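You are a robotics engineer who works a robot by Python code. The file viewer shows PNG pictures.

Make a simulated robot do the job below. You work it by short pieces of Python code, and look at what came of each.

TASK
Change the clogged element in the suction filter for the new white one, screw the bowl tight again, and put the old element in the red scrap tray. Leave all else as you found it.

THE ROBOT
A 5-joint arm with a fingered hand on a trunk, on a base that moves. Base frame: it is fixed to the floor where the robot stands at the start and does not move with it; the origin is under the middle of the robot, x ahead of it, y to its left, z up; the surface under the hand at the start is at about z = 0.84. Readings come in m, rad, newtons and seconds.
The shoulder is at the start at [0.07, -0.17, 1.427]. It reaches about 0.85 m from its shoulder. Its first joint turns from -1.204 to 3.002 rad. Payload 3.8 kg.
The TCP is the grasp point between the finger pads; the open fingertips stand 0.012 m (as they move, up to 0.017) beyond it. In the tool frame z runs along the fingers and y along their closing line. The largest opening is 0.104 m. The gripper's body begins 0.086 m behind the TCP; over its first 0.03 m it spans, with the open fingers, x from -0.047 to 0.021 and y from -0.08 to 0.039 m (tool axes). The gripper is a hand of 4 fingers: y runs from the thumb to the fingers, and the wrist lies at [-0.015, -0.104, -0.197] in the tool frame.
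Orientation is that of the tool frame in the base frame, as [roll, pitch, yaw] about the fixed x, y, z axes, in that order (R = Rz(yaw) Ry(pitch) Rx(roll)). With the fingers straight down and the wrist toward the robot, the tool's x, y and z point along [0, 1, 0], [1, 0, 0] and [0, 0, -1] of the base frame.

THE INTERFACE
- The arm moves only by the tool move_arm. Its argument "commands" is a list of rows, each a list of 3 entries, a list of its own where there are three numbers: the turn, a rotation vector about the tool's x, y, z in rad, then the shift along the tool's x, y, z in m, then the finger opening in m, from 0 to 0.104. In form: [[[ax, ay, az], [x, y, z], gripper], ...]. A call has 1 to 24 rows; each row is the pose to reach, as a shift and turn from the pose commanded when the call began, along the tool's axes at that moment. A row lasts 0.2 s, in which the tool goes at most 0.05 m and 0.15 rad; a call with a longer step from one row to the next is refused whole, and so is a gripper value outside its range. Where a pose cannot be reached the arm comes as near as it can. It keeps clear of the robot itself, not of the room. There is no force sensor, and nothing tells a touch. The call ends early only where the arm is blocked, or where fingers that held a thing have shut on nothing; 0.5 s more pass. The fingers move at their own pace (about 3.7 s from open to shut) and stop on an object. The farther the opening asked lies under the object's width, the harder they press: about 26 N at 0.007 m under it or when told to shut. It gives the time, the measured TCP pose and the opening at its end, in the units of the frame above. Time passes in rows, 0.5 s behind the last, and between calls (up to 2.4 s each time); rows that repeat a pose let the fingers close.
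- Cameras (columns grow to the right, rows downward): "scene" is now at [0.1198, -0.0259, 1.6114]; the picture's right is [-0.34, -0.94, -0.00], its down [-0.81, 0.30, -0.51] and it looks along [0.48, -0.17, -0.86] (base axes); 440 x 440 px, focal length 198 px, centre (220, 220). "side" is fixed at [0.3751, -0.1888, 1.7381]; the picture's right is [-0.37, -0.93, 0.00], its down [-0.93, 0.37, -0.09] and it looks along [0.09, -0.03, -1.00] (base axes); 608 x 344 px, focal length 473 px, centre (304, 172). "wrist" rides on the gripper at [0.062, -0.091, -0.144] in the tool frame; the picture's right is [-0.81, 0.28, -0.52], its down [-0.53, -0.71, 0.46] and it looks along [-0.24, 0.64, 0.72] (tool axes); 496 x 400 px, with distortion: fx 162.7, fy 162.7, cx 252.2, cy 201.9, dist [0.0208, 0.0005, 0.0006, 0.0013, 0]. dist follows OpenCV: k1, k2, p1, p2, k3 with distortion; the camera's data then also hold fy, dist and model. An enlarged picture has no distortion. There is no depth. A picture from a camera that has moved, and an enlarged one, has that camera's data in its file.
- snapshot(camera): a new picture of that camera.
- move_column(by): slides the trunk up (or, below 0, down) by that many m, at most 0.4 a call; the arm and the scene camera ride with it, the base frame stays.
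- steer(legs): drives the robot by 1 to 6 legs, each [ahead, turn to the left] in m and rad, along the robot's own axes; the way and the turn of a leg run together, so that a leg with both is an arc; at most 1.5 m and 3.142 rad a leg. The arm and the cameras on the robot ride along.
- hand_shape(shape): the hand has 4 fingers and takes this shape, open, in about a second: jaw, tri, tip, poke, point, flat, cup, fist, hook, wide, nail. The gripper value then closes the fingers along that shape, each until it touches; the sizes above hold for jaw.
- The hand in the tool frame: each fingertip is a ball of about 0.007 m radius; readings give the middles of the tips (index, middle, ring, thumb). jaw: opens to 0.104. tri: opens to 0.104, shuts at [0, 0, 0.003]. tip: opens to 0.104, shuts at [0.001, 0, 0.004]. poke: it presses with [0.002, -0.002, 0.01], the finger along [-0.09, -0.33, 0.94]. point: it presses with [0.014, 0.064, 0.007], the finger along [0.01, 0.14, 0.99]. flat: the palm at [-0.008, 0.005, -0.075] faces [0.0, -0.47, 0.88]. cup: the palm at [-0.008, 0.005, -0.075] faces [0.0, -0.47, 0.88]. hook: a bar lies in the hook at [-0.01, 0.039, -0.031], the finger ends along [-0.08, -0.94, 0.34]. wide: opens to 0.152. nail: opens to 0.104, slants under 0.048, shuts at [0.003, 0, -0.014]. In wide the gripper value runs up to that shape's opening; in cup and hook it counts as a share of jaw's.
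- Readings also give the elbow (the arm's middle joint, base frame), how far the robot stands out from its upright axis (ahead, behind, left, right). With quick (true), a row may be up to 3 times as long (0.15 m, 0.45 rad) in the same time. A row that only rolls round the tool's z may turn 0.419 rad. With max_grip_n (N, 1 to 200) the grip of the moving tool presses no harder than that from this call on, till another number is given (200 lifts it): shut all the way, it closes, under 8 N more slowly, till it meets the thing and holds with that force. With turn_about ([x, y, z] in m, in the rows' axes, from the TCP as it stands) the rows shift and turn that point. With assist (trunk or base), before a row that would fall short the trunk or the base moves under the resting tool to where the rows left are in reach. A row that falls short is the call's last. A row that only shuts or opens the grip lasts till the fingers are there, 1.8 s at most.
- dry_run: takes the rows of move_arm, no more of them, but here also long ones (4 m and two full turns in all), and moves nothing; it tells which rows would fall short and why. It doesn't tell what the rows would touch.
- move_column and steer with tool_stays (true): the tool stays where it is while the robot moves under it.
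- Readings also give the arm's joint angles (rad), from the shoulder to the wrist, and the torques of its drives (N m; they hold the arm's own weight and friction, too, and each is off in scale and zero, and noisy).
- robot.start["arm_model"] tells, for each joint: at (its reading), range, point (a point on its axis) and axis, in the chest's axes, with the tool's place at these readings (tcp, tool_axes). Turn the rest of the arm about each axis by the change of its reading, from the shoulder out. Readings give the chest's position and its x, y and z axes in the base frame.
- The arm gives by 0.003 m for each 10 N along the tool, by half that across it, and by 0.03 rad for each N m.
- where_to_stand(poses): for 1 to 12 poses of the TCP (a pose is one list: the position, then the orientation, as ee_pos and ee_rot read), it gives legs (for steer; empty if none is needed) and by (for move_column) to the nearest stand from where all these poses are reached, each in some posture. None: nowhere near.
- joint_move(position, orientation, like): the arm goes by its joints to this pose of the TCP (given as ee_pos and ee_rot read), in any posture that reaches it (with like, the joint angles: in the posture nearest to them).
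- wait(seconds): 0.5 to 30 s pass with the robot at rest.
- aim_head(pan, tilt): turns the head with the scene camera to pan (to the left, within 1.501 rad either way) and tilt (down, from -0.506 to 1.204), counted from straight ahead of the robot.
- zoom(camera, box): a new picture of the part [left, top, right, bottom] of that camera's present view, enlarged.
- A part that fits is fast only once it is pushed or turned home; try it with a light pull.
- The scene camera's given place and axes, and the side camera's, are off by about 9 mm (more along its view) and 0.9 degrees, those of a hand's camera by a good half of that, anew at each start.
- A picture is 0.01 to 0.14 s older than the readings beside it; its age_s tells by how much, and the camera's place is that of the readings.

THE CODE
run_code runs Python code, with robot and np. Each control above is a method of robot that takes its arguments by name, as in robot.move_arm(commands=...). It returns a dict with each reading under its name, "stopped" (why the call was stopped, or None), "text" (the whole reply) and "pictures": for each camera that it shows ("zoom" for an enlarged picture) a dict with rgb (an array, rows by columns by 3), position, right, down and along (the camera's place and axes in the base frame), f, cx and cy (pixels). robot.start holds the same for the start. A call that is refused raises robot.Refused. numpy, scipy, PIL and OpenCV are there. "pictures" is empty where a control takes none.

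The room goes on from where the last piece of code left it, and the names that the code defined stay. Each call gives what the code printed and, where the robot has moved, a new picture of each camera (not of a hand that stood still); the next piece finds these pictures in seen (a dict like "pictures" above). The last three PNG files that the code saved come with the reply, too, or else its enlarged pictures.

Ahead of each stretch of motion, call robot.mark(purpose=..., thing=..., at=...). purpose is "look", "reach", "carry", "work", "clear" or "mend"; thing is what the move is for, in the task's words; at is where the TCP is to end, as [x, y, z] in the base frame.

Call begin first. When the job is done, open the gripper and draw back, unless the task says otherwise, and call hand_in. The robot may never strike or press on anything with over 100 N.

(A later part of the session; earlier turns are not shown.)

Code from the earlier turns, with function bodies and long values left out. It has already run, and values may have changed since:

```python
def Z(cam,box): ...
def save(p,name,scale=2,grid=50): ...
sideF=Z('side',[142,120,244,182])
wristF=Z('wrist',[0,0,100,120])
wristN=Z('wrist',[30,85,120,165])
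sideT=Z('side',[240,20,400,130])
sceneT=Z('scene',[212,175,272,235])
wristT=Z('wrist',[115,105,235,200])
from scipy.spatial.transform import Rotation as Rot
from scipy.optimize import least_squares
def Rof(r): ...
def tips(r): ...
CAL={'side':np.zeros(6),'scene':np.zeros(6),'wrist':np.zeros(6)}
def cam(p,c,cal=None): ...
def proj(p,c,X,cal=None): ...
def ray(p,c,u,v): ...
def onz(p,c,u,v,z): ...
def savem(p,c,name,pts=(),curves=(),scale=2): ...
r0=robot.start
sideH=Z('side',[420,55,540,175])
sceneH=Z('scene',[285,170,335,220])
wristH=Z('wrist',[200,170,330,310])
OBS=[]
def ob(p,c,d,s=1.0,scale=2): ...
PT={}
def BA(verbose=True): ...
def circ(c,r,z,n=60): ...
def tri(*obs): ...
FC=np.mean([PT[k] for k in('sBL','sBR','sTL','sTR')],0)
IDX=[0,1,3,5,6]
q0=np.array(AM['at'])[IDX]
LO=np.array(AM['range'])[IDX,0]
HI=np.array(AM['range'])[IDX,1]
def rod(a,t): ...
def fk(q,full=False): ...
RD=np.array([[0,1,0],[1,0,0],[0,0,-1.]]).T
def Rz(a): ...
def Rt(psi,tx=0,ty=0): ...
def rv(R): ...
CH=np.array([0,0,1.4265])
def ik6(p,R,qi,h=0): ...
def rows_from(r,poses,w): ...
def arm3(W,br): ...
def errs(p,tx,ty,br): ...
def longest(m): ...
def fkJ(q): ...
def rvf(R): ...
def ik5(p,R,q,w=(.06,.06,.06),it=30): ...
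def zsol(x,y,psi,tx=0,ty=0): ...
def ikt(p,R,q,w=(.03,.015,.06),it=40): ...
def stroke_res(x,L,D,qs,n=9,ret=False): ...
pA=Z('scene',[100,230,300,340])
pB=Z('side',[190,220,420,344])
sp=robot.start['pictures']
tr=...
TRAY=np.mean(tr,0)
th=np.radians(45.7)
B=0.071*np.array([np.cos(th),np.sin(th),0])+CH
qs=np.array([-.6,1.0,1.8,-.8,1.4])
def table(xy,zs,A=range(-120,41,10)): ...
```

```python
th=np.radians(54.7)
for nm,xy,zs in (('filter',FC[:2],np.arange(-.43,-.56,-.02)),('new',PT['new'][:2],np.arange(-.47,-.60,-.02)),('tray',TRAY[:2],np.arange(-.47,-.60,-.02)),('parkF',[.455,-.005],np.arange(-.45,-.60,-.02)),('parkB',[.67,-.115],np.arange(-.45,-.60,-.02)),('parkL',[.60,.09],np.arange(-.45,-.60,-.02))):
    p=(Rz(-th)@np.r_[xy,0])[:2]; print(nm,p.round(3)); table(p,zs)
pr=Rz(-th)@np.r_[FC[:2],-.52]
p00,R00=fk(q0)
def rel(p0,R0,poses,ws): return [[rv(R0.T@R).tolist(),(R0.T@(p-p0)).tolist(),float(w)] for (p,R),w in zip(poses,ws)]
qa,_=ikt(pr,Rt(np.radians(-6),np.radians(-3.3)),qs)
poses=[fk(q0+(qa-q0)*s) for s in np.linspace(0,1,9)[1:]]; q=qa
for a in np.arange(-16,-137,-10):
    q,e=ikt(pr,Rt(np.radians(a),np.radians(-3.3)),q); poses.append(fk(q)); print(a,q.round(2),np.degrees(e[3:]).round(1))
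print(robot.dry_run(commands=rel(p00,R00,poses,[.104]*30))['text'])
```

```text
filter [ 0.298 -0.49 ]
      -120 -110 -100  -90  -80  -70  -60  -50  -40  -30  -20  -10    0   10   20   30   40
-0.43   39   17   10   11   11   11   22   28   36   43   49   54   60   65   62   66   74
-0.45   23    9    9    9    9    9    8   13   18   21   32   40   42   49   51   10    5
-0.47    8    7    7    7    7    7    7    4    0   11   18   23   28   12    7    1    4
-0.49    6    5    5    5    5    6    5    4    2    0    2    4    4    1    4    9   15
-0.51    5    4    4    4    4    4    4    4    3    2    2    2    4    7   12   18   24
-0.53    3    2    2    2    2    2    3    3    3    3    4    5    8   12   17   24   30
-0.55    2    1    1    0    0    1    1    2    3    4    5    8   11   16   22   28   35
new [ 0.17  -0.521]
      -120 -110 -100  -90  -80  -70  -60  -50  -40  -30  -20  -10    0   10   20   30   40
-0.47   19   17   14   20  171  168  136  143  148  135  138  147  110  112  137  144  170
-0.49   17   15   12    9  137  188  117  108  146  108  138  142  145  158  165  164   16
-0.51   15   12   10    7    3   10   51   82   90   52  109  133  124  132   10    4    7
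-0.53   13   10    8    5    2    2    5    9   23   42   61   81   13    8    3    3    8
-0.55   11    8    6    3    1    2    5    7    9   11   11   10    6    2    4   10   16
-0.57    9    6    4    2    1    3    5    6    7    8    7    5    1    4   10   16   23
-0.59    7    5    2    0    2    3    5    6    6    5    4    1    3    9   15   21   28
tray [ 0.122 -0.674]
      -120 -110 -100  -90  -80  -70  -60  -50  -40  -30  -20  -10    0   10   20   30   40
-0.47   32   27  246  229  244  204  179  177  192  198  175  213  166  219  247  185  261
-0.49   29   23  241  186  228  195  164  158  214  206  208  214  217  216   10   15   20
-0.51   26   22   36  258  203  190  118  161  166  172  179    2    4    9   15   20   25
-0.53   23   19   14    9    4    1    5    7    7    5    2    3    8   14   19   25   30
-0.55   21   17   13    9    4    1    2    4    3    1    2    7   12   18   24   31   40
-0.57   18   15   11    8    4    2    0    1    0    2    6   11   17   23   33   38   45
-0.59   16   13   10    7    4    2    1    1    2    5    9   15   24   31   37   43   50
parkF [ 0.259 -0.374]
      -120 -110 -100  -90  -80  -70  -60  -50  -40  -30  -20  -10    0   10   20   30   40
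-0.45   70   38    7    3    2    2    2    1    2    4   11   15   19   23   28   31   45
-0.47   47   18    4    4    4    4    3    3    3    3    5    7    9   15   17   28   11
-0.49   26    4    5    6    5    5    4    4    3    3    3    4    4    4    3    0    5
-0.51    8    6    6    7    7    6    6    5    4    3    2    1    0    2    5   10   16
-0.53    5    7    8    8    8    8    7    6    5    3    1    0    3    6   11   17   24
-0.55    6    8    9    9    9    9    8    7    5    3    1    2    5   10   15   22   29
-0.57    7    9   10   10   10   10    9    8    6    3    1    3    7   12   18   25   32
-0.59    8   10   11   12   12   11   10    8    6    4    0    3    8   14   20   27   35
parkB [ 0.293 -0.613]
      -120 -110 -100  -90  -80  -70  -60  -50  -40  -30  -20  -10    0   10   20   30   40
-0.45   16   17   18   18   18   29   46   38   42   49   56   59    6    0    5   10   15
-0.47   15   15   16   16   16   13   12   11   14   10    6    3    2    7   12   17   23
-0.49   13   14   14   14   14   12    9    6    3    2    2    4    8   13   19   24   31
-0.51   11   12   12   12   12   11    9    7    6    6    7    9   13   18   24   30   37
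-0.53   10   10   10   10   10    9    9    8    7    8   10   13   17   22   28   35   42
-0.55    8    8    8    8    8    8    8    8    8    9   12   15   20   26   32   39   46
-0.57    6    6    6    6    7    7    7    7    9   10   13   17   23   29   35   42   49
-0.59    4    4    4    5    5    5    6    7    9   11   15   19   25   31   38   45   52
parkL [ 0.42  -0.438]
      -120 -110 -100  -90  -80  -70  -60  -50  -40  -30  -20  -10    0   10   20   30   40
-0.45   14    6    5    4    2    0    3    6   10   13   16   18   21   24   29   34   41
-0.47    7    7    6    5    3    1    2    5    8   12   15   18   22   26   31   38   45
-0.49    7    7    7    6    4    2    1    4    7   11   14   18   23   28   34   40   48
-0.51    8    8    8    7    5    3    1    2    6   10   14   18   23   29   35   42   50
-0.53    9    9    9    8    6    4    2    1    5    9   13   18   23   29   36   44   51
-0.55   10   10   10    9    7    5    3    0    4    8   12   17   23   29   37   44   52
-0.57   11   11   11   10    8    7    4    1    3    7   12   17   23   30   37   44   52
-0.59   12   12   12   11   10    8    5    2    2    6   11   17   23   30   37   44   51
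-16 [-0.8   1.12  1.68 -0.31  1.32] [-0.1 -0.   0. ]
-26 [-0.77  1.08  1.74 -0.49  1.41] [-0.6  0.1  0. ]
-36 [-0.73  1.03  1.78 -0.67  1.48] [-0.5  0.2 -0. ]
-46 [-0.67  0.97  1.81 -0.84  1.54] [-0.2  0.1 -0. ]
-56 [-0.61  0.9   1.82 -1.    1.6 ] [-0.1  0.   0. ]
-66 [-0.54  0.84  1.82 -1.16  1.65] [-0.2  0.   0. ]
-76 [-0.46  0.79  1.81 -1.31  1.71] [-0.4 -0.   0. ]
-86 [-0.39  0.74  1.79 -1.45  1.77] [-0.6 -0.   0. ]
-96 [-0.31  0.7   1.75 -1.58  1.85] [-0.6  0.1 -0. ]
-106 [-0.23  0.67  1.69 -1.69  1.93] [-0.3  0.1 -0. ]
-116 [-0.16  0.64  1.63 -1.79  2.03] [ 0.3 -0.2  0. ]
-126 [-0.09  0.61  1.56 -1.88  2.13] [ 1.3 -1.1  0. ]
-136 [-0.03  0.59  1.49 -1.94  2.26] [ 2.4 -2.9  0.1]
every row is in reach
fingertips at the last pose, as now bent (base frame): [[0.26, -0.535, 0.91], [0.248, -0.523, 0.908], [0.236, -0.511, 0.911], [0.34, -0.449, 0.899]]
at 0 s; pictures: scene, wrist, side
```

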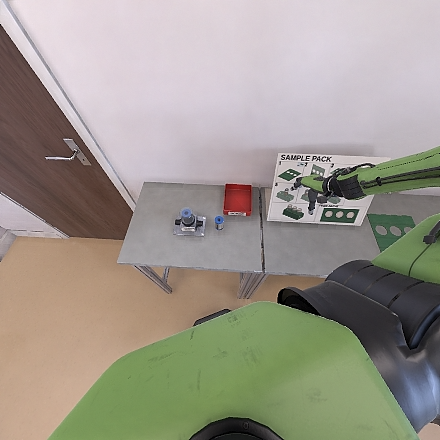

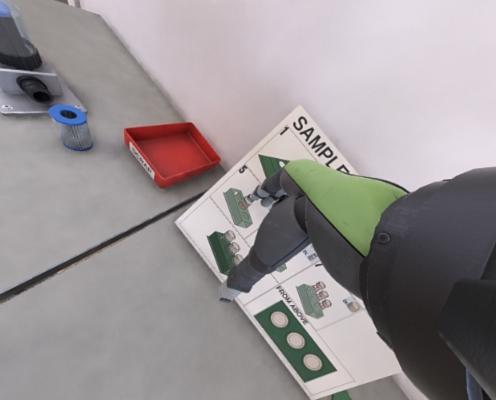

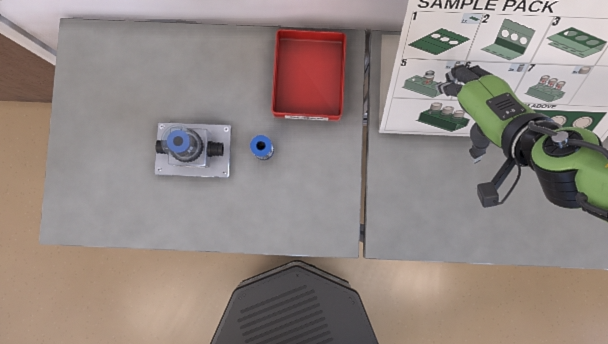

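```python
ST=dict(q=q0.copy(),p=p00.copy(),R=R00.copy(),w=0.104,r=r0)
def show(r):
    ST['r']=r
    print({k:r.get(k) for k in ('stopped','time','ee_pos','ee_rot','width','fingertips','joint angles','joint torques','chest position')}, 'heading',np.degrees(np.arctan2(r['chest axes'][0][1],r['chest axes'][0][0])).round(2),'q-qcmd',(np.array(r['joint angles'])[IDX]-ST['q']).round(3))
    return r
def mkrows(Q,ws):
    poses=[fk(q) for q in Q]; ws=np.broadcast_to(ws,len(Q))
    pr_=[(ST['p'],ST['R'])]+poses
    ds=max(np.linalg.norm(a[0]-b[0]) for a,b in zip(pr_,pr_[1:])); da=max(np.linalg.norm(rv(a[1].T@b[1])) for a,b in zip(pr_,pr_[1:]))
    assert ds<.0499 and da<.1499 and len(Q)<=24,(ds,da,len(Q))
    return rel(ST['p'],ST['R'],poses,ws),poses
def run(Q,ws,**kw):
    rows,poses=mkrows(Q,ws)
    d=robot.dry_run(commands=rows)
    assert 'every row is in reach' in d['text'],d['text']
    r=robot.move_arm(commands=rows,**kw)
    ST.update(q=np.array(Q[-1]),p=poses[-1][0],R=poses[-1][1],w=rows[-1][2]); return show(r)
def retime(Qd,v=.04,a=.135,ramp=2.0,nmin=1):
    P_=[fk(q) for q in Qd]
    s=np.r_[0,np.cumsum([max(np.linalg.norm(x[0]-y[0])/v,np.linalg.norm(rvf(x[1].T@y[1]))/a,1e-9) for x,y in zip(P_,P_[1:])])]
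    n=max(nmin,int(np.ceil(s[-1]+ramp))); t=np.linspace(0,n,n*20+1); vel=np.minimum(1,np.minimum(t,n-t)/max(ramp,1e-3))
    c=np.r_[0,np.cumsum((vel[1:]+vel[:-1])/2)]; c=c/c[-1]*s[-1]
    Qd=np.array(Qd); return [np.array([np.interp(u,s,Qd[:,j]) for j in range(5)]) for u in c[20::20]]
TH=np.radians(54.2); ZG=0.938
ph=Rz(-TH)@np.r_[FC[:2],-.455]
qh,e=ikt(ph,Rt(np.radians(-105)),qs,w=(.02,.02,.06)); print(qh,np.degrees(e[3:]))
Q=retime([q0+(qh-q0)*s for s in np.linspace(0,1,60)])
nrm=np.array([.916,-.401,0])
for q in Q[::2]:
    p,R=fk(q); f=p+R@[-.028,.07,0.01]+[0,0,1.4535]; print((p+[0,0,1.4535]).round(3),'finger gap to poster',(PT['P1']@nrm+(f[2]-PT['P1'][2])*.61-f@nrm).round(3), 'lowest',min(f[2],(p+R@[0,-.06,.012])[2]+1.4535).round(3))
mkrows(Q,.09); print(len(Q))
robot.mark(purpose='reach',thing='bowl of the suction filter',at=[float(FC[0]),float(FC[1]),ZG])
show(robot.move_column(by=0.027))
show(robot.hand_shape(shape='tri'))
run(Q,0.09)
```

```text
[-0.23920611  0.74287072  1.8864807  -1.89318086  1.92376323] [ 7.45357271 -0.03361237 -0.00403367]
[ 0.429 -0.459  1.056] finger gap to poster 0.052 lowest 1.043
[ 0.435 -0.494  1.064] finger gap to poster 0.043 lowest 1.045
[ 0.431 -0.531  1.07 ] finger gap to poster 0.046 lowest 1.045
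[ 0.417 -0.56   1.07 ] finger gap to poster 0.061 lowest 1.041
[ 0.394 -0.577  1.064] finger gap to poster 0.086 lowest 1.032
[ 0.366 -0.578  1.049] finger gap to poster 0.118 lowest 1.019
[ 0.337 -0.559  1.029] finger gap to poster 0.155 lowest 1.001
[ 0.312 -0.517  1.007] finger gap to poster 0.196 lowest 0.985
[ 0.302 -0.487  0.998] finger gap to poster 0.219 lowest 0.979
17
{'stopped': None, 'time': 1.0, 'ee_pos': [0.4274, -0.4539, 1.0536], 'ee_rot': [-3.14, -0.001, 1.571], 'width': 0.104, 'fingertips': [[0.0064, 0.0577, 0.0027], [-0.0108, 0.0591, 0.0038], [-0.0284, 0.0584, 0.0008], [0.0001, -0.0594, 0.0016]], 'joint angles': [-0.925, 1.833, 0.0, 1.777, 0.0, -0.206, 1.833], 'joint torques': [8.51, 7.04, -0.12, -0.47, -0.06, -0.06, 0.1], 'chest position': [0.0002, -0.0013, 1.4533]} heading 0.0 q-qcmd [ 0.    -0.001 -0.001  0.001 -0.001]
{'stopped': None, 'time': 1.9, 'ee_pos': [0.4267, -0.4539, 1.0545], 'ee_rot': [-3.139, 0.0, 1.571], 'width': 0.1021, 'fingertips': [[0.0088, 0.0588, 0.003], [-0.0092, 0.059, 0.0034], [-0.0251, -0.0066, -0.0515], [0.0004, -0.0603, 0.002]], 'joint angles': [-0.927, 1.836, 0.0, 1.778, 0.0, -0.208, 1.836], 'joint torques': [7.62, 7.1, 0.04, -0.33, -0.01, -0.12, 0.03], 'chest position': [-0.0001, -0.0008, 1.4533]} heading 0.0 q-qcmd [-0.002  0.002  0.    -0.001  0.002]
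{'stopped': None, 'time': 5.8, 'ee_pos': [0.3022, -0.4873, 0.9992], 'ee_rot': [3.01, 0.004, -0.259], 'width': 0.0893, 'fingertips': [[0.0091, 0.052, 0.0043], [-0.0092, 0.0528, 0.0036], [-0.0246, -0.007, -0.0553], [-0.0002, -0.0534, 0.0031]], 'joint angles': [-0.239, 0.744, 0.0, 1.89, 0.0, -1.897, 1.92], 'joint torques': [4.16, 7.71, -0.17, 2.93, -0.04, -0.2, 0.02], 'chest position': [-0.0, -0.0008, 1.454]} heading 0.0 q-qcmd [ 0.     0.001  0.004 -0.004 -0.004]
at 6 s; pictures: scene, wrist, side
```

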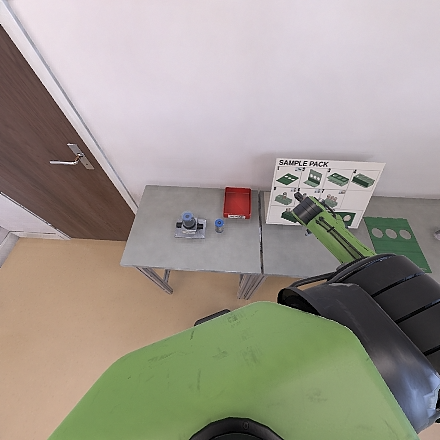

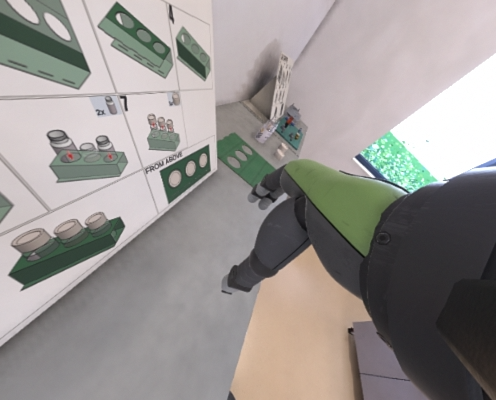

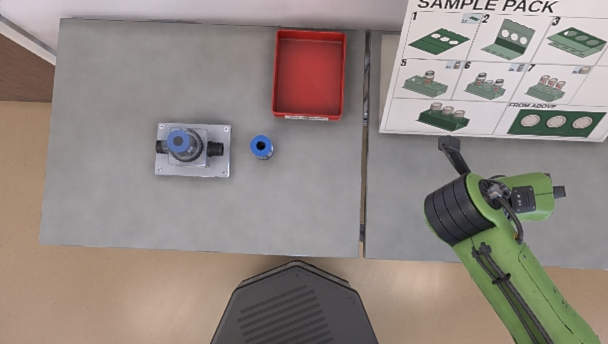

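```python
r1=ST['r']; wrist1=Z('wrist',[0,100,240,380]); side1=Z('side',[380,20,608,150]); side1h=Z('side',[470,150,590,230])
show(robot.steer(legs=[[0,float(TH)]]))
r2=show(robot.aim_head(pan=-1.1,tilt=1.0))
```

```text
{'stopped': None, 'time': 8.5, 'ee_pos': [0.5739, -0.0254, 0.9996], 'ee_rot': [3.008, 0.002, 0.716], 'width': 0.0893, 'fingertips': [[0.0091, 0.052, 0.0043], [-0.0092, 0.0528, 0.0036], [-0.0246, -0.007, -0.0553], [-0.0002, -0.0534, 0.0031]], 'joint angles': [-0.239, 0.745, 0.0, 1.89, 0.0, -1.897, 1.918], 'joint torques': [3.05, 8.22, 0.07, 3.08, -0.04, -0.09, 0.06], 'chest position': [-0.0001, 0.0002, 1.4529]} heading 55.73 q-qcmd [ 0.     0.002  0.004 -0.004 -0.006]
{'stopped': None, 'time': 10.0, 'ee_pos': [0.5737, -0.0257, 0.9993], 'ee_rot': [3.01, 0.002, 0.716], 'width': 0.0893, 'fingertips': [[0.0091, 0.052, 0.0043], [-0.0092, 0.0528, 0.0036], [-0.0246, -0.007, -0.0553], [-0.0002, -0.0534, 0.0031]], 'joint angles': [-0.239, 0.745, 0.0, 1.89, 0.0, -1.897, 1.918], 'joint torques': [3.86, 7.76, -0.04, 2.97, -0.07, -0.18, 0.06], 'chest position': [-0.0001, -0.0003, 1.4529]} heading 55.71 q-qcmd [ 0.     0.002  0.004 -0.004 -0.006]
at 10 s; pictures: scene, wrist, side, 040_zoom.png, 041_zoom.png, 042_zoom.png
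```

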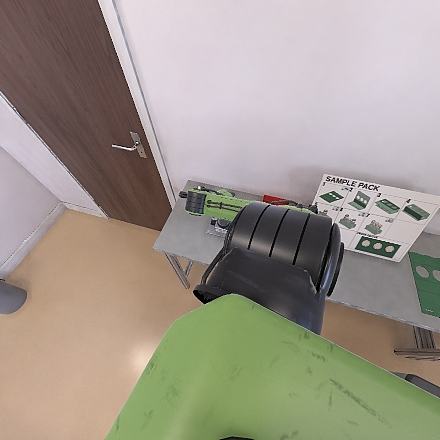

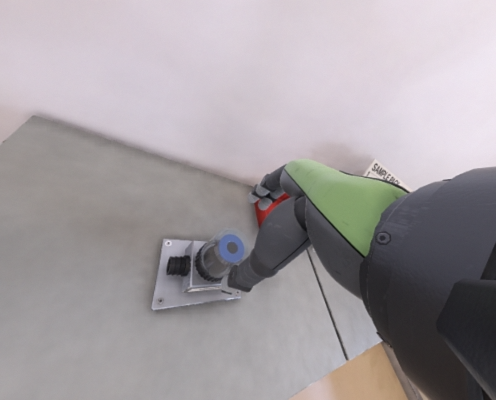

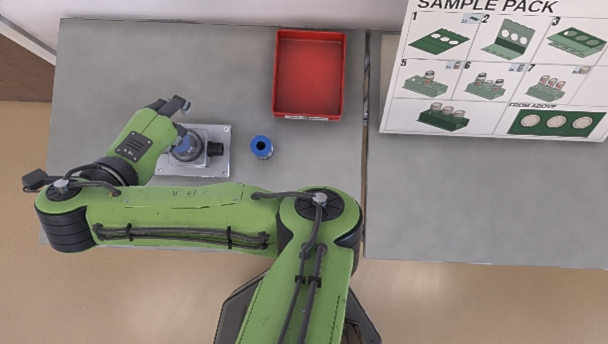

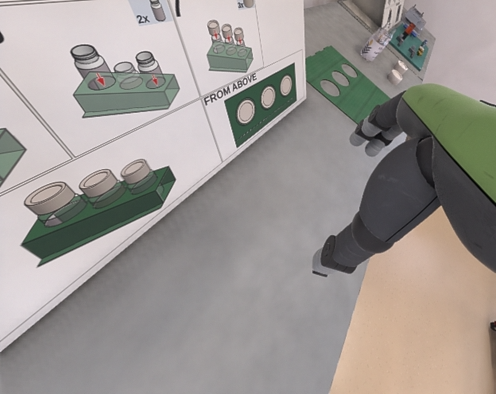

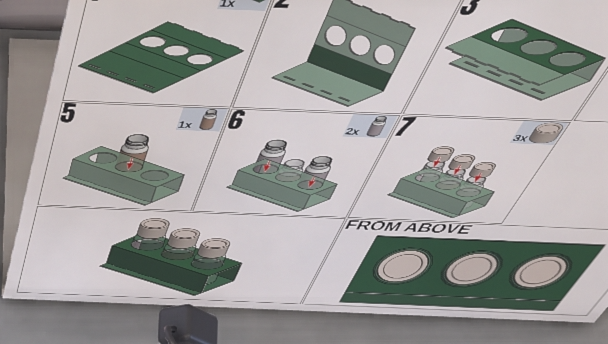

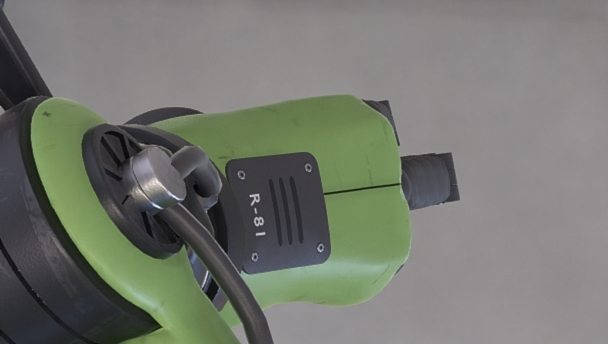

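```python
w2=Z('wrist',[140,210,270,320]); s2=Z('side',[110,85,250,185]); c2=Z('scene',[180,180,245,245])
pts=[PT[k] for k in('sTL','sTR','sBL','sBR','old')]+list(tips(r2))
savem(w2,'wrist','a.png',pts); savem(s2,'side','b.png',pts); savem(c2,'scene','c.png',pts)
```

```text
at 10 s; pictures: a.png, b.png, c.png
```

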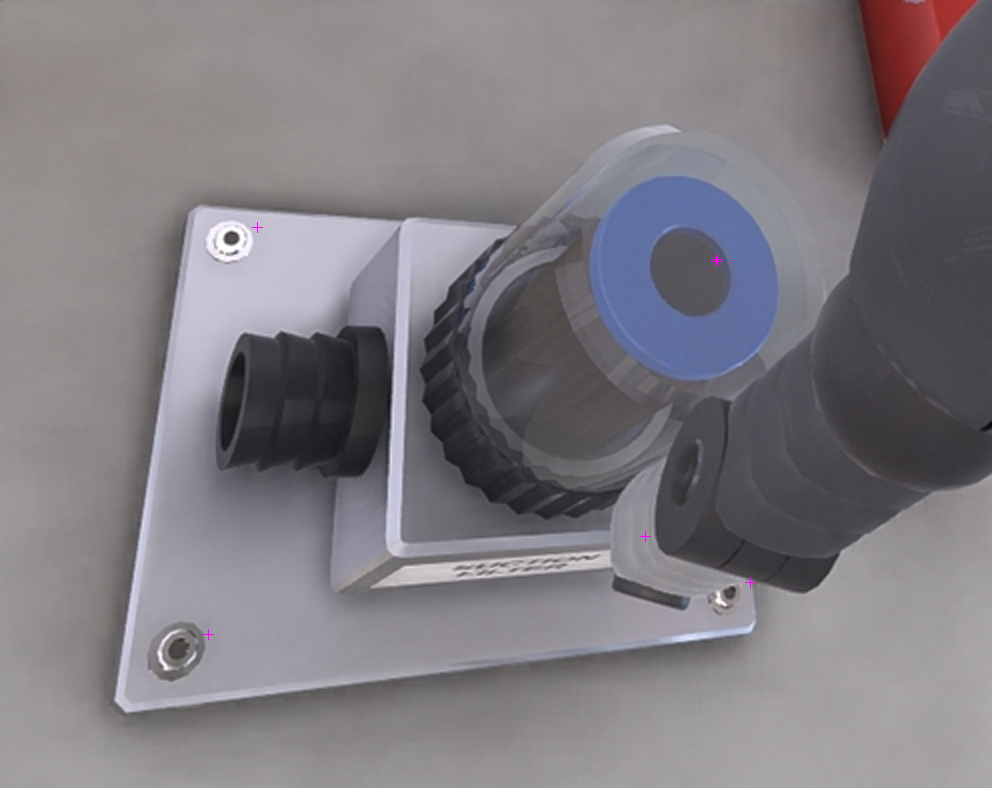

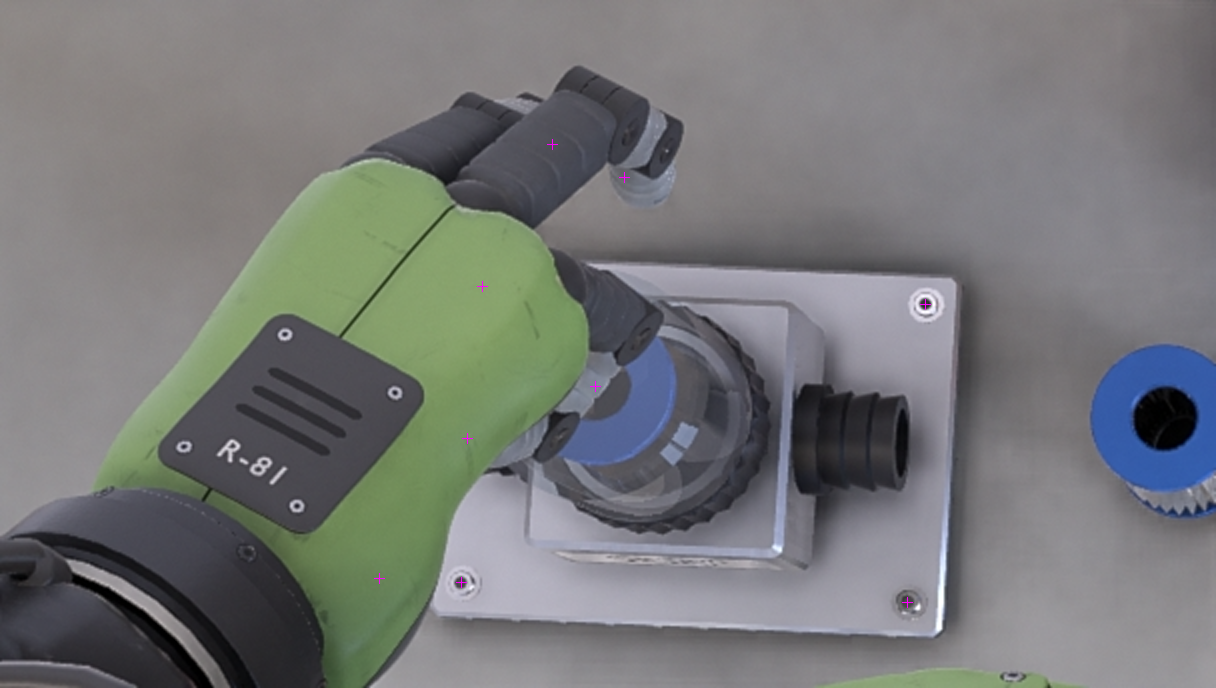

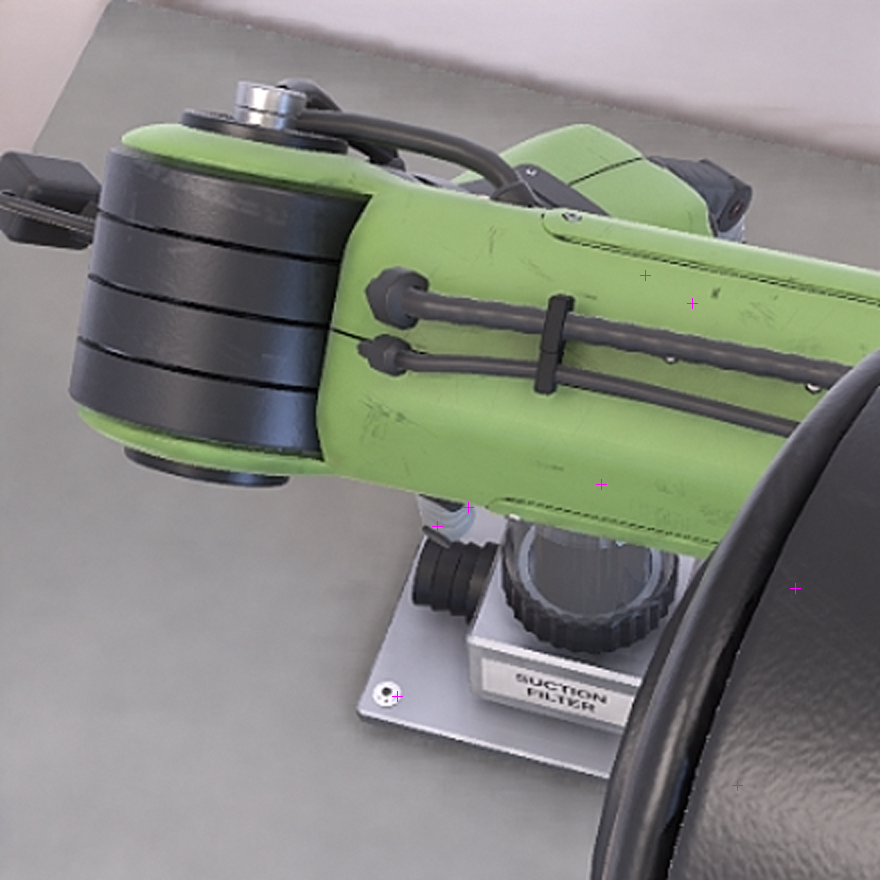

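```python
pts=[PT[k] for k in('P1','P2','P3','P5')]+list(tips(r1))
savem(wrist1,'wrist','a.png',pts); savem(side1,'side','b.png',pts); savem(side1h,'side','c.png',pts)
```

```text
at 10 s; pictures: a.png, b.png, c.png
```

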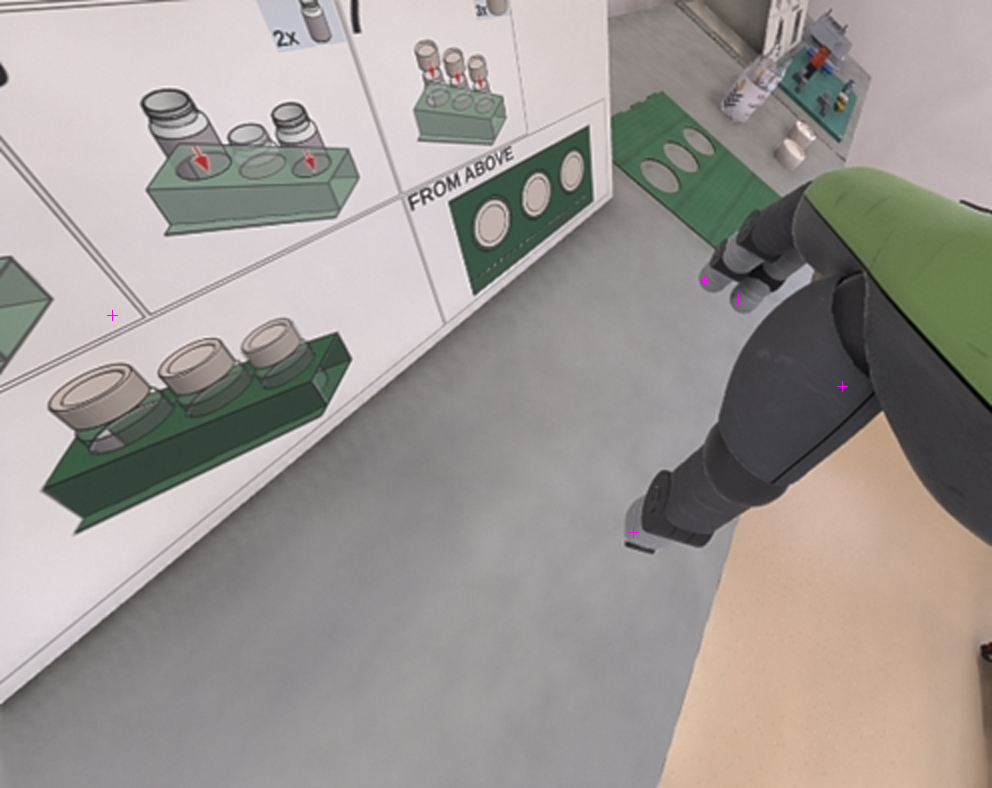

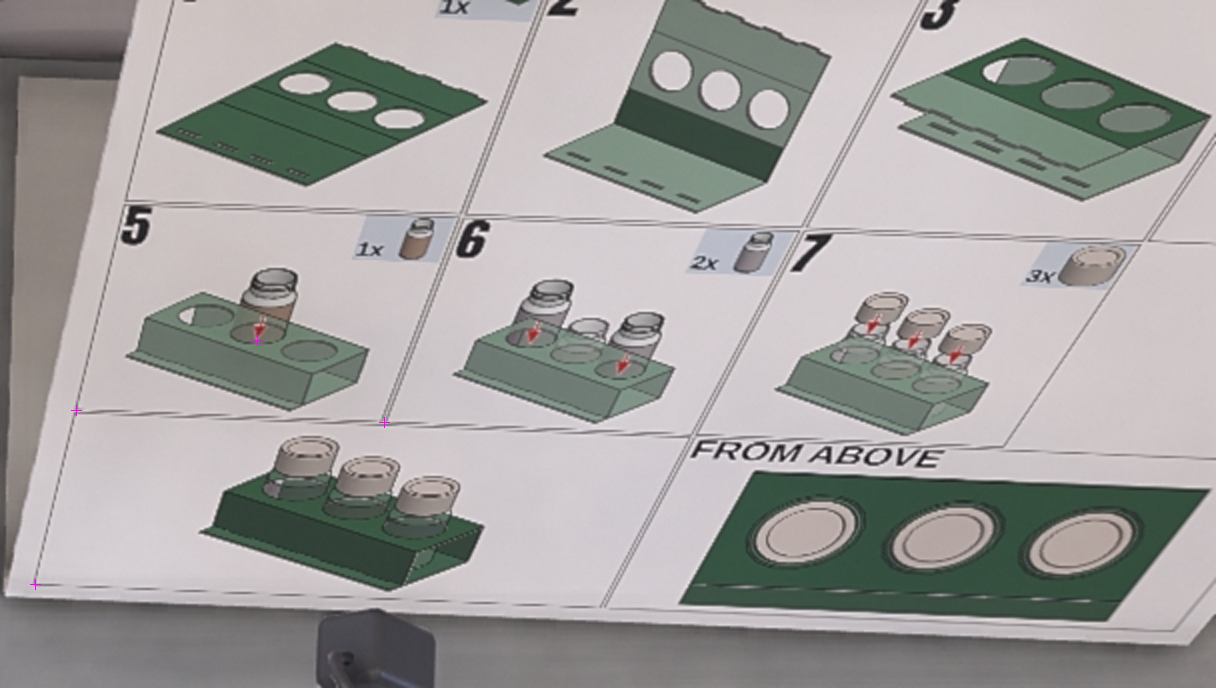

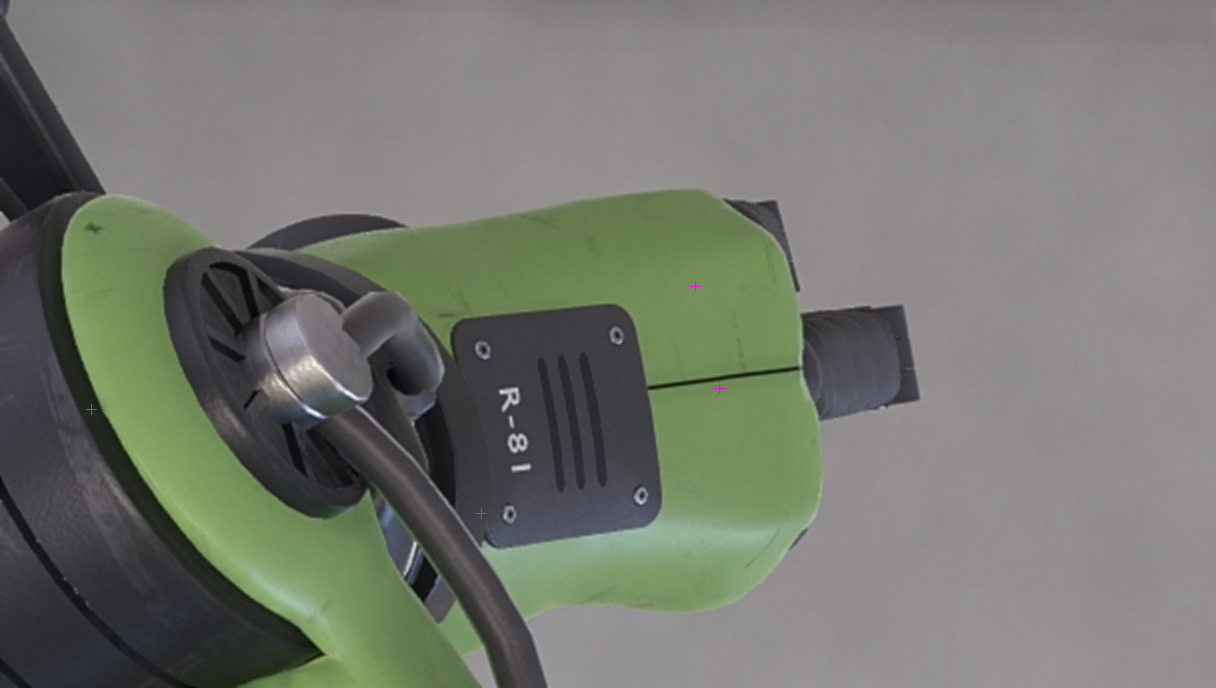

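```python
def chest(r):
    A=np.array(r['chest axes']).T; U,_,V=np.linalg.svd(A); return np.array(r['chest position']),U@V
def Tfk(r):
    c,A=chest(r); p,R=fk(np.array(r['joint angles'])[IDX]); return c+A@p,A@R
Z0={k:np.zeros(6) for k in CAL}
for r,p in ((r0,wristF),(r1,wrist1),(r2,w2)):
    pf,Rf=Tfk(r); o,Rc=cam(p,'wrist',Z0); print((np.array(r['ee_pos'])-pf).round(4),rv(Rof(r)@Rf.T).round(4),(Rf.T@(o-pf)).round(4),rv(Rf.T@Rc).round(4),(Rof(r).T@(o-r['ee_pos'])).round(4),rv(Rof(r).T@Rc).round(4))
```

```text
[ 0.0021 -0.0017  0.0002] [-0.001   0.0013 -0.0005] [ 0.0618 -0.0905 -0.1432] [-0.5821  0.8433  2.4877] [ 0.0633 -0.0928 -0.143 ] [-0.581   0.8454  2.4874]
[ 0.0004  0.0002 -0.0007] [-0.0001  0.0022  0.0001] [ 0.0608 -0.0915 -0.1437] [-0.583   0.8397  2.4855] [ 0.0602 -0.091  -0.1445] [-0.5805  0.8396  2.487 ]
[ 0.0013 -0.0004  0.0002] [ 0.0009 -0.0006  0.0011] [ 0.0617 -0.0921 -0.1434] [-0.5844  0.8403  2.4861] [ 0.0612 -0.0933 -0.1433] [-0.5864  0.8402  2.4863]
at 10 s; pictures: none, as the robot has not moved
```

```python
CT=np.array([.0617,-.0913,-.1436]); CR=Rot.from_rotvec([-.583,.841,2.4865]).as_matrix()
POSE={}; PICPOSE={}; TFIX={}
def addpose(name,r,pics,wp=None):
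    pf,Rf=Tfk(r); ps=[pf,np.array(r['ee_pos'])];Rs=[Rf,Rf,Rof(r)]
    if wp is not None:
        o,Rc=cam(wp,'wrist',Z0); ps.append(o-Rf@CT); Rs.append(Rc@CR.T)
    POSE[name]=(np.mean(ps,0),Rot.from_matrix(Rs).mean().as_matrix())
    for p in pics: bind(p,name)
def bind(p,name):
    p['pose']=name; P_,R_=POSE[name]
    if np.linalg.norm(p['position']-P_)<.25:
        p['position']=P_+R_@CT; p['right'],p['down'],p['along']=(R_@CR).T
addpose('r0',r0,[wristF,wristN,wristT,wristH,sideH,sceneH],wristF); addpose('r1',r1,[wrist1,side1h],wrist1); addpose('r2',r2,[w2,s2,c2],w2)
OBS[:]=[(p,c,('T'+k if k in('i0','m0','r0','t0') else k),uv,s) for p,c,k,uv,s in OBS]
for n,r in (('0',r0),('2',r2)):
    for k,t in zip('imrt',r['fingertips']): TFIX['T'+k+n]=np.array(t)
ob(sideH,'side',dict(TA=(666,267),TB=(767,228),TC=(745,354),TD=(851,313)))
ob(side1h,'side',dict(TA=(616,335),TB=(641,495),TC=(483,350),TD=(509,514)))
ob(s2,'side',dict(TA=(285,334),TB=(395,392),TC=(184,446),TD=(297,506)))
ob(s2,'side',dict(Tm2=(643,178)),3); ob(c2,'scene',dict(Tt2=(450,520)),3); ob(c2,'scene',dict(sBL=(386,691)))
ob(w2,'wrist',dict(sTL=(231,238),sBL=(179,649),sBR=(727,593),old=(690,271))); ob(w2,'wrist',dict(Tt2=(668,535)),4)
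ob(wrist1,'wrist',dict(P3=(148,318),P4=(402,195),P6=(443,323),A1=(206,171),A2=(311,171),P7=(526,136)))
ob(wrist1,'wrist',dict(Ti2=(713,277),Tm2=(744,297)),2)
ob(side1,'side',dict(P4=(692,436),P6=(603,607),A1=(530,345),A2=(621,376),P7=(1003,446)))
ob(wristH,'wrist',dict(P4=(576,645))); ob(sceneH,'scene',dict(P4=(603,599),A1=(371,450)))
DP={}
def BA(show_=None):
    names=sorted({o[2] for o in OBS if o[2] not in TFIX}); pn=sorted({o[0]['pose'] for o in OBS if 'pose' in o[0]})
    x0=np.r_[CAL['side'],CAL['scene'],CAL['wrist']]
    for n in names:
        if n not in PT:
            o=[o for o in OBS if o[2]==n][0]; PT[n]=np.array([0,0,-.1]) if n[0]=='T' else onz(o[0],o[1],*o[3],0.9)
        x0=np.r_[x0,PT[n]]
    k0=len(x0); x0=np.r_[x0,np.zeros(6*len(pn))]
    def f(x):
        cal={'side':x[:6],'scene':x[6:12],'wrist':x[12:18]}
        P=dict(TFIX); P.update({n:x[18+3*i:21+3*i] for i,n in enumerate(names)})
        T={n:(POSE[n][0]+x[k0+6*i:k0+6*i+3],Rot.from_rotvec(x[k0+6*i+3:k0+6*i+6]).as_matrix()@POSE[n][1]) for i,n in enumerate(pn)}
        cams={}; r=[]
        for p,c,k,uv,s in OBS:
            X=P[k]
            if k[0]=='T': X=T[p['pose']][0]+T[p['pose']][1]@X
            if id(p) not in cams:
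                pp=p
                if c=='wrist':
                    P_,R_=T[p['pose']]; M=R_@CR; pp=dict(position=P_+R_@CT,right=M[:,0],down=M[:,1],along=M[:,2])
                cams[id(p)]=cam(pp,c,cal)
            o,R=cams[id(p)]; q=(X-o)@R
            r.append((np.array([p['f']*q[0]/q[2]+p['cx'],p['f']*q[1]/q[2]+p['cy']])-uv)/s)
        sg=np.array([.005,.005,.009,.009,.009,.009])
        return np.r_[np.concatenate(r),x[:6]/sg,x[6:12]/sg,x[12:18]/(sg*.6),x[k0:]/np.tile([.0007]*3+[.0015]*3,len(pn))]
    s=least_squares(f,x0,x_scale=0.01); x=s.x
    CAL.update(side=x[:6],scene=x[6:12],wrist=x[12:18])
    sd=np.sqrt(np.diag(np.linalg.inv(s.jac.T@s.jac)))
    for i,n in enumerate(names):
        PT[n]=x[18+3*i:21+3*i]
        if show_ is None or n in show_: print(n,PT[n].round(4),sd[18+3*i:21+3*i].round(4))
    print({k:v.round(4) for k,v in CAL.items()}); print(dict(zip(pn,x[k0:].reshape(-1,6).round(4))))
    res=s.fun[:2*len(OBS)].reshape(-1,2)
    print('rms',np.sqrt((res**2).mean()),[(o[1],o[2],r.round(1)) for o,r in zip(OBS,res) if np.abs(r).max()>1.8])
BA(); FC=np.mean([PT[k] for k in('sBL','sBR','sTL','sTR')],0); print(FC)
```

```text
A1 [ 0.4761 -0.5319  0.9602] [0.001  0.0015 0.0021]
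A2 [ 0.458  -0.5589  0.9503] [0.001  0.002  0.0031]
P1 [ 0.4743 -0.3831  0.8518] [0.001  0.0008 0.0028]
P2 [ 0.5146 -0.4011  0.9254] [0.001  0.0008 0.002 ]
P3 [ 0.4737 -0.4924  0.9277] [0.0009 0.0011 0.002 ]
P4 [ 0.4326 -0.5821  0.9301] [0.0009 0.0017 0.0022]
P5 [ 0.5089 -0.4539  0.9581] [0.0009 0.0009 0.0017]
P6 [ 0.3936 -0.5657  0.8545] [0.0009 0.0051 0.0106]
P7 [ 0.3934 -0.6784  0.9233] [0.001  0.0029 0.0038]
TA [-0.0011  0.0004 -0.1155] [0.0005 0.0005 0.0014]
TB [-0.0253  0.0004 -0.1153] [0.0005 0.0005 0.0014]
TC [-0.0011 -0.0243 -0.1338] [0.0005 0.0005 0.0014]
TD [-0.0254 -0.0243 -0.1338] [0.0005 0.0005 0.0014]
lBL [ 0.5648 -0.2177  0.8488] [0.0008 0.0008 0.0015]
lBR [ 0.5312 -0.2911  0.8483] [0.0008 0.0007 0.0016]
lTL [ 0.5651 -0.218   0.8712] [0.0008 0.0008 0.0014]
lTR [ 0.5317 -0.2911  0.8709] [0.0008 0.0007 0.0015]
new [ 0.523  -0.1581  0.9016] [0.0007 0.0007 0.0012]
old [ 0.5722 -0.034   0.9496] [0.0008 0.0008 0.0012]
sBL [0.5592 0.0382 0.8514] [0.0009 0.0009 0.0016]
sBR [ 0.5103 -0.073   0.8502] [0.0007 0.0008 0.0013]
sTL [0.6341 0.0053 0.851 ] [0.0009 0.0009 0.0017]
sTR [ 0.5853 -0.1061  0.85  ] [0.0008 0.0008 0.0015]
{'side': array([-0.0004, -0.0017,  0.0101,  0.0012, -0.0075, -0.005 ]), 'scene': array([-0.0047, -0.0038, -0.021 ,  0.0013, -0.0072,  0.0002]), 'wrist': array([ 0.0045, -0.0033, -0.0018, -0.0058,  0.0073, -0.0051])}
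{'r0': array([-0.0004, -0.0006,  0.0001, -0.0007, -0.0001, -0.0005]), 'r1': array([ 0.0004,  0.0005, -0.0002,  0.    , -0.0002,  0.0003]), 'r2': array([-0.0002,  0.    ,  0.    ,  0.0002,  0.0004,  0.0001])}
rms 0.4862015314372955 [('wrist', 'Tt0', array([-0., -3.]))]
[ 0.57223944 -0.03390037  0.8506527 ]
at 10 s; pictures: none, as the robot has not moved
```

```python
P_,R_=POSE['r2']
for nm,(u,v),xx in (('ringPIP',(645,340),-.036),('ringDIP',(562,436),-.034),('midPIP',(628,133),-.018),('midDIP',(668,152),-.017)):
    o,d=ray(s2,'side',u/2,v/2); o=R_.T@(o-P_); d=R_.T@d; print(nm,(o+d*(xx-o[0])/d[0]).round(4),d.round(2))
cs=[circ(FC,.019,.9496),circ(FC,.0275,.951),circ(FC,.025,.9555),circ(FC,.0295,.889),circ(FC,.0295,.905)]
savem(sideF,'side','a.png',curves=cs); savem(w2,'wrist','b.png',curves=cs); savem(wristF,'wrist','c.png',curves=cs)
CHP=np.array([0,0,1.453]); HD=np.radians(55.72)
def toC(pw): return Rz(-HD)@(np.array(pw)-CHP)
def toW(q):
    p,R=fk(q); return CHP+Rz(HD)@p,Rz(HD)@R
for zg in (.932,.936):
  pr=toC([FC[0],FC[1],zg]); b=np.arctan2(pr[1],pr[0]); D=np.hypot(*pr[:2])
  for L in (120,130):
    s=least_squares(lambda x:stroke_res(np.r_[b,pr[2],x],np.radians(L),D,qs),[0,0,-1.1],diff_step=1e-3)
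    o,Q=stroke_res(np.r_[b,pr[2],s.x],np.radians(L),D,qs,ret=True); print(zg,L,np.degrees(s.x).round(1),np.degrees(o[:,3:5].T).round(1),Q.min(0).round(2))
```

```text
ringPIP [-0.036   0.0227 -0.0261] [ 0.3  -0.09  0.95]
ringDIP [-0.034  -0.0024 -0.0411] [ 0.31 -0.13  0.94]
midPIP [-0.018   0.0618 -0.043 ] [ 0.33 -0.04  0.94]
midDIP [-0.017   0.0608 -0.0117] [ 0.32 -0.04  0.95]
0.932 120 [ -3.3  -1.5 -63. ] [[ 1.5  0.2 -0.4 -0.3 -0.2 -0.3 -0.7 -0.7  0.9]
 [-1.  -0.  -0.  -0.  -0.   0.   0.2 -0.1  1.2]] [-0.82  0.62  1.57 -1.86  1.15]
0.932 130 [ -3.5  -2.1 -63.3] [[ 2.1  0.3 -0.5 -0.6 -0.4 -0.5 -0.9 -0.7  1.3]
 [-1.6 -0.1 -0.  -0.1 -0.   0.   0.2 -0.2  2.3]] [-0.82  0.6   1.52 -1.91  1.07]
0.936 120 [ -3.3  -2.9 -58.3] [[ 1.4  0.3 -0.1 -0.   0.1 -0.2 -0.9 -1.   0.7]
 [-0.6 -0.  -0.  -0.   0.   0.   0.2 -0.3  1.1]] [-0.84  0.63  1.6  -1.85  1.1 ]
0.936 130 [ -3.5  -3.9 -58.3] [[ 2.   0.4 -0.3 -0.3 -0.1 -0.4 -1.1 -1.   1. ]
 [-1.  -0.  -0.1 -0.1 -0.   0.   0.1 -0.5  2.2]] [-0.84  0.62  1.55 -1.9   1.01]
at 10 s; pictures: a.png, b.png, c.png
```

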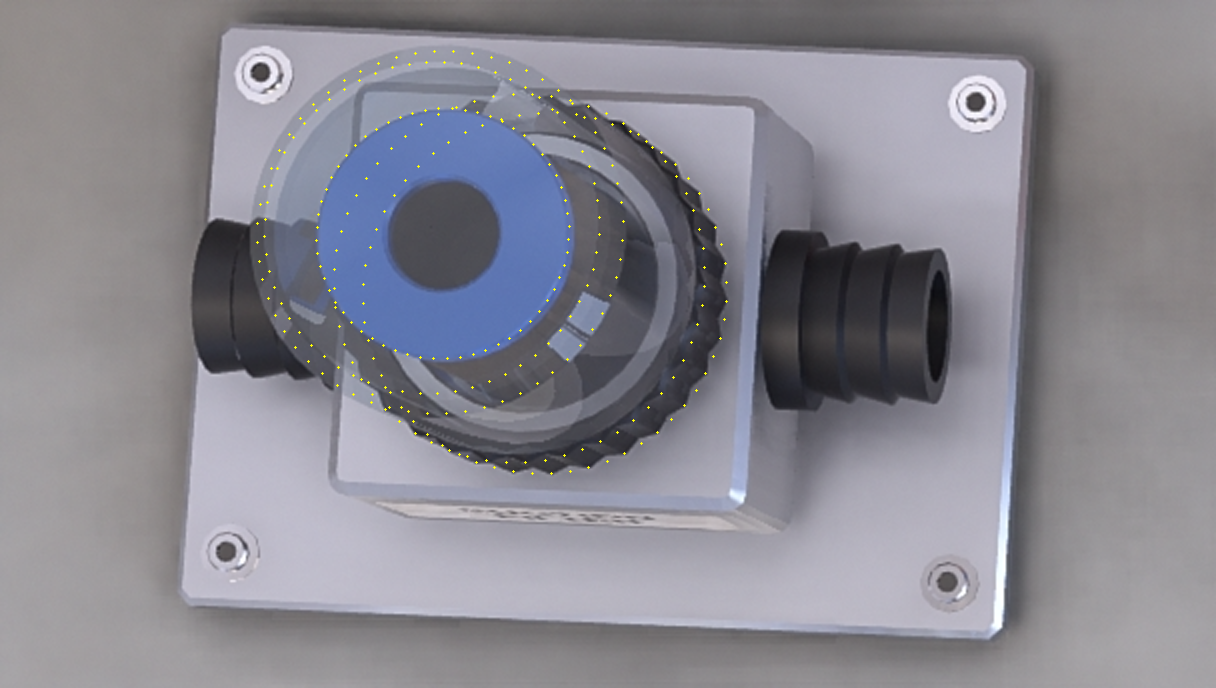

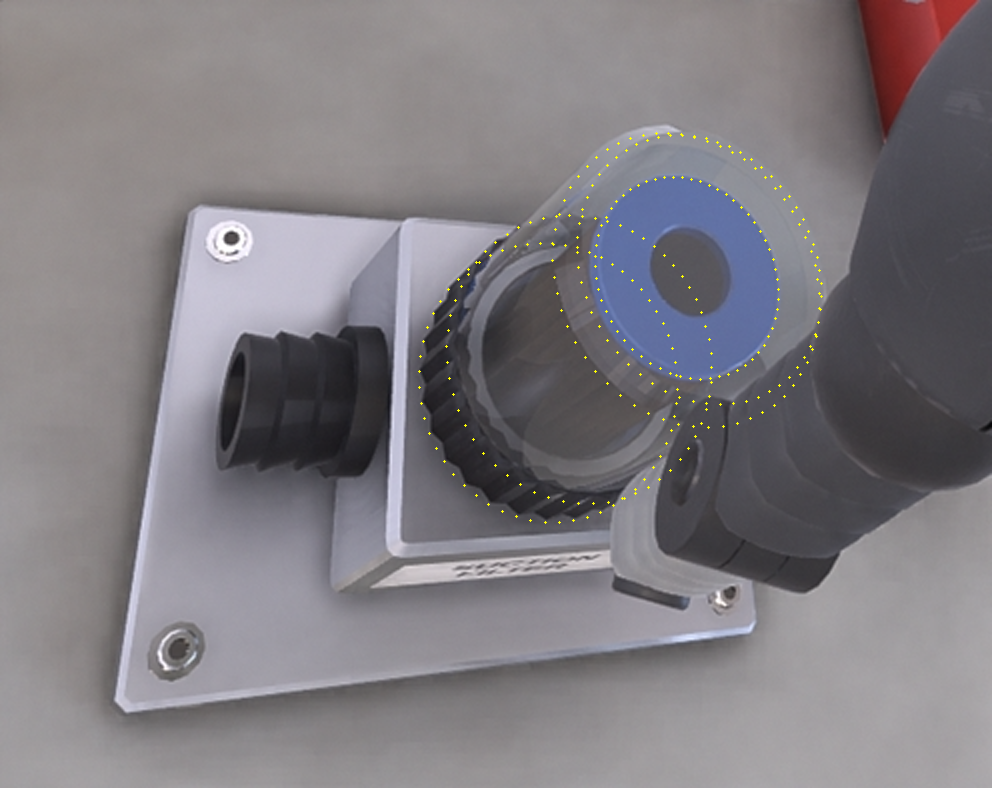

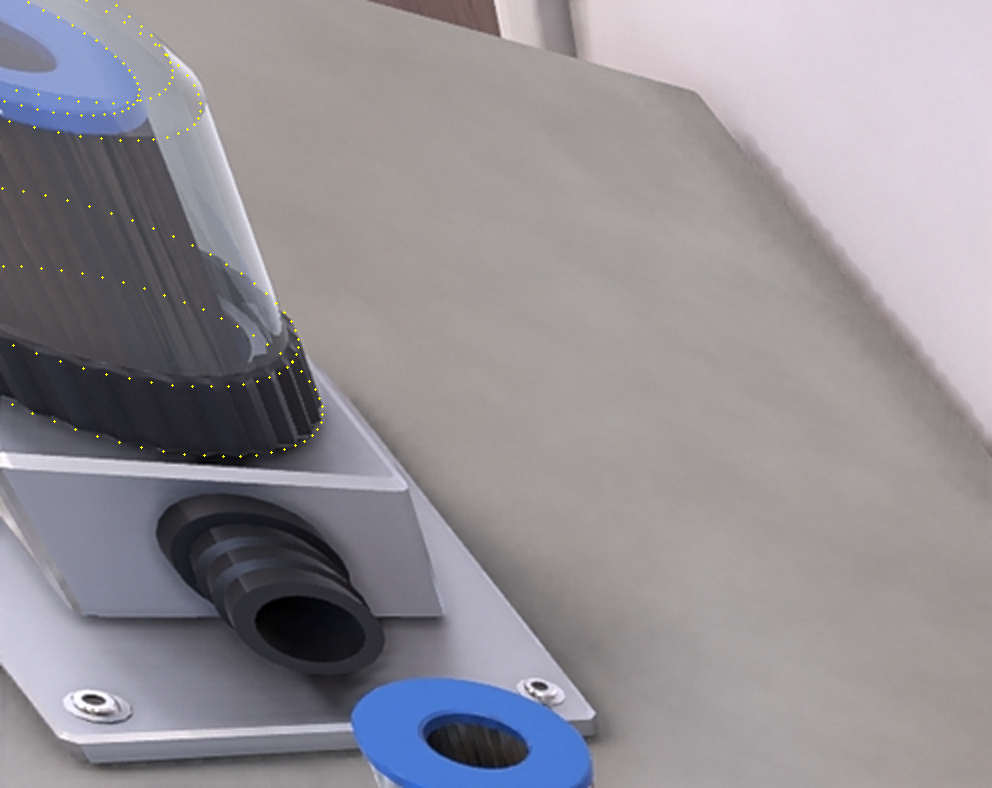

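```python
def K(p,psi,tx=0,ty=0): return np.r_[p,np.radians([psi,tx,ty])]
def curK(q=None):
    p,R=fk(ST['q'] if q is None else q); e=Rot.from_matrix(RD.T@R).as_euler('ZXY')
    return np.r_[CHP+Rz(HD)@p,-e[0],e[1],e[2]]
def fmtK(k): return np.r_[k[:3].round(4),np.degrees(k[3:]).round(1)]
def cart(keys,w=(.03,.015,.06),smooth=0,n=30):
    ks=[curK()]+list(keys); D_=np.concatenate([np.linspace(a,b,n,endpoint=False) for a,b in zip(ks,ks[1:])]+[ks[-1][None]])
    for _ in range(smooth): D_[1:-1]=(D_[:-2]+2*D_[1:-1]+D_[2:])/4
    q=ST['q']; Q=[q];E=[]
    for k in D_[1:]:
        q,e=ikt(toC(k[:3]),Rt(*k[3:]),q,w); Q.append(q);E.append(e)
    E=np.abs(E).max(0); print('path err mm',(E[:3]*1000).round(1),'deg',np.degrees(E[3:]).round(1),'max dq',np.abs(np.diff(Q,axis=0)).max().round(3),'qmin',np.min(Q,0).round(2))
    return Q
def F(z): return np.array([FC[0],FC[1],z])
TX,TY=-3.3,-2.0; ZG=.937
Q=retime(cart([K(F(.975),-112,2,0),K(F(ZG),-120,TX,TY)],smooth=100),v=.018)
for q in Q: print(fmtK(curK(q)))
robot.mark(purpose='reach',thing='bowl of the suction filter',at=F(ZG).tolist())
r3=run(Q,np.linspace(.09,.07,len(Q)))
w3=Z('wrist',[190,160,330,320]); s3=Z('side',[110,85,250,185]); c3=Z('scene',[180,180,245,245]); addpose('r3',r3,[w3,s3,c3],w3)
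def tipsP(name,r): return POSE[name][0]+np.array(r['fingertips'])@POSE[name][1].T
pts=[PT[k] for k in('sTL','sTR','sBL','sBR','old')]+list(tipsP('r3',r3))
savem(w3,'wrist','a.png',pts,cs); savem(s3,'side','b.png',pts); savem(c3,'scene','c.png',pts)
```

```text
path err mm [0.1 0.2 0.1] deg [6.9 3.6 0.1] max dq 0.008 qmin [-0.24  0.63  1.6  -1.89  1.92]
[   0.5725   -0.0262    0.9943 -106.1      -7.3       0.1   ]
[   0.5723   -0.0303    0.9833 -109.4      -6.9       1.5   ]
[   0.5722   -0.0334    0.9681 -113.4      -6.        3.2   ]
[   0.5722   -0.0338    0.9526 -116.6      -5.4       1.1   ]
[   0.5722   -0.0338    0.9409 -119.1      -5.       -0.6   ]
[   0.5722   -0.0339    0.937  -119.9      -4.9      -1.2   ]
{'stopped': None, 'time': 11.7, 'ee_pos': [0.574, -0.0344, 0.9389], 'ee_rot': [3.055, 0.028, 0.454], 'width': 0.0696, 'fingertips': [[0.0075, 0.0422, 0.0042], [-0.0084, 0.0406, 0.0043], [-0.0246, -0.007, -0.0553], [0.0005, -0.0425, 0.0027]], 'joint angles': [-0.122, 0.632, 0.0, 1.602, 0.0, -1.862, 2.032], 'joint torques': [4.24, 8.02, -0.13, 3.27, -0.02, -0.22, 0.07], 'chest position': [-0.0001, -0.0003, 1.4529]} heading 55.71 q-qcmd [ 0.003  0.002  0.001 -0.006 -0.012]
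at 12 s; pictures: scene, wrist, side, a.png, b.png, c.png
```

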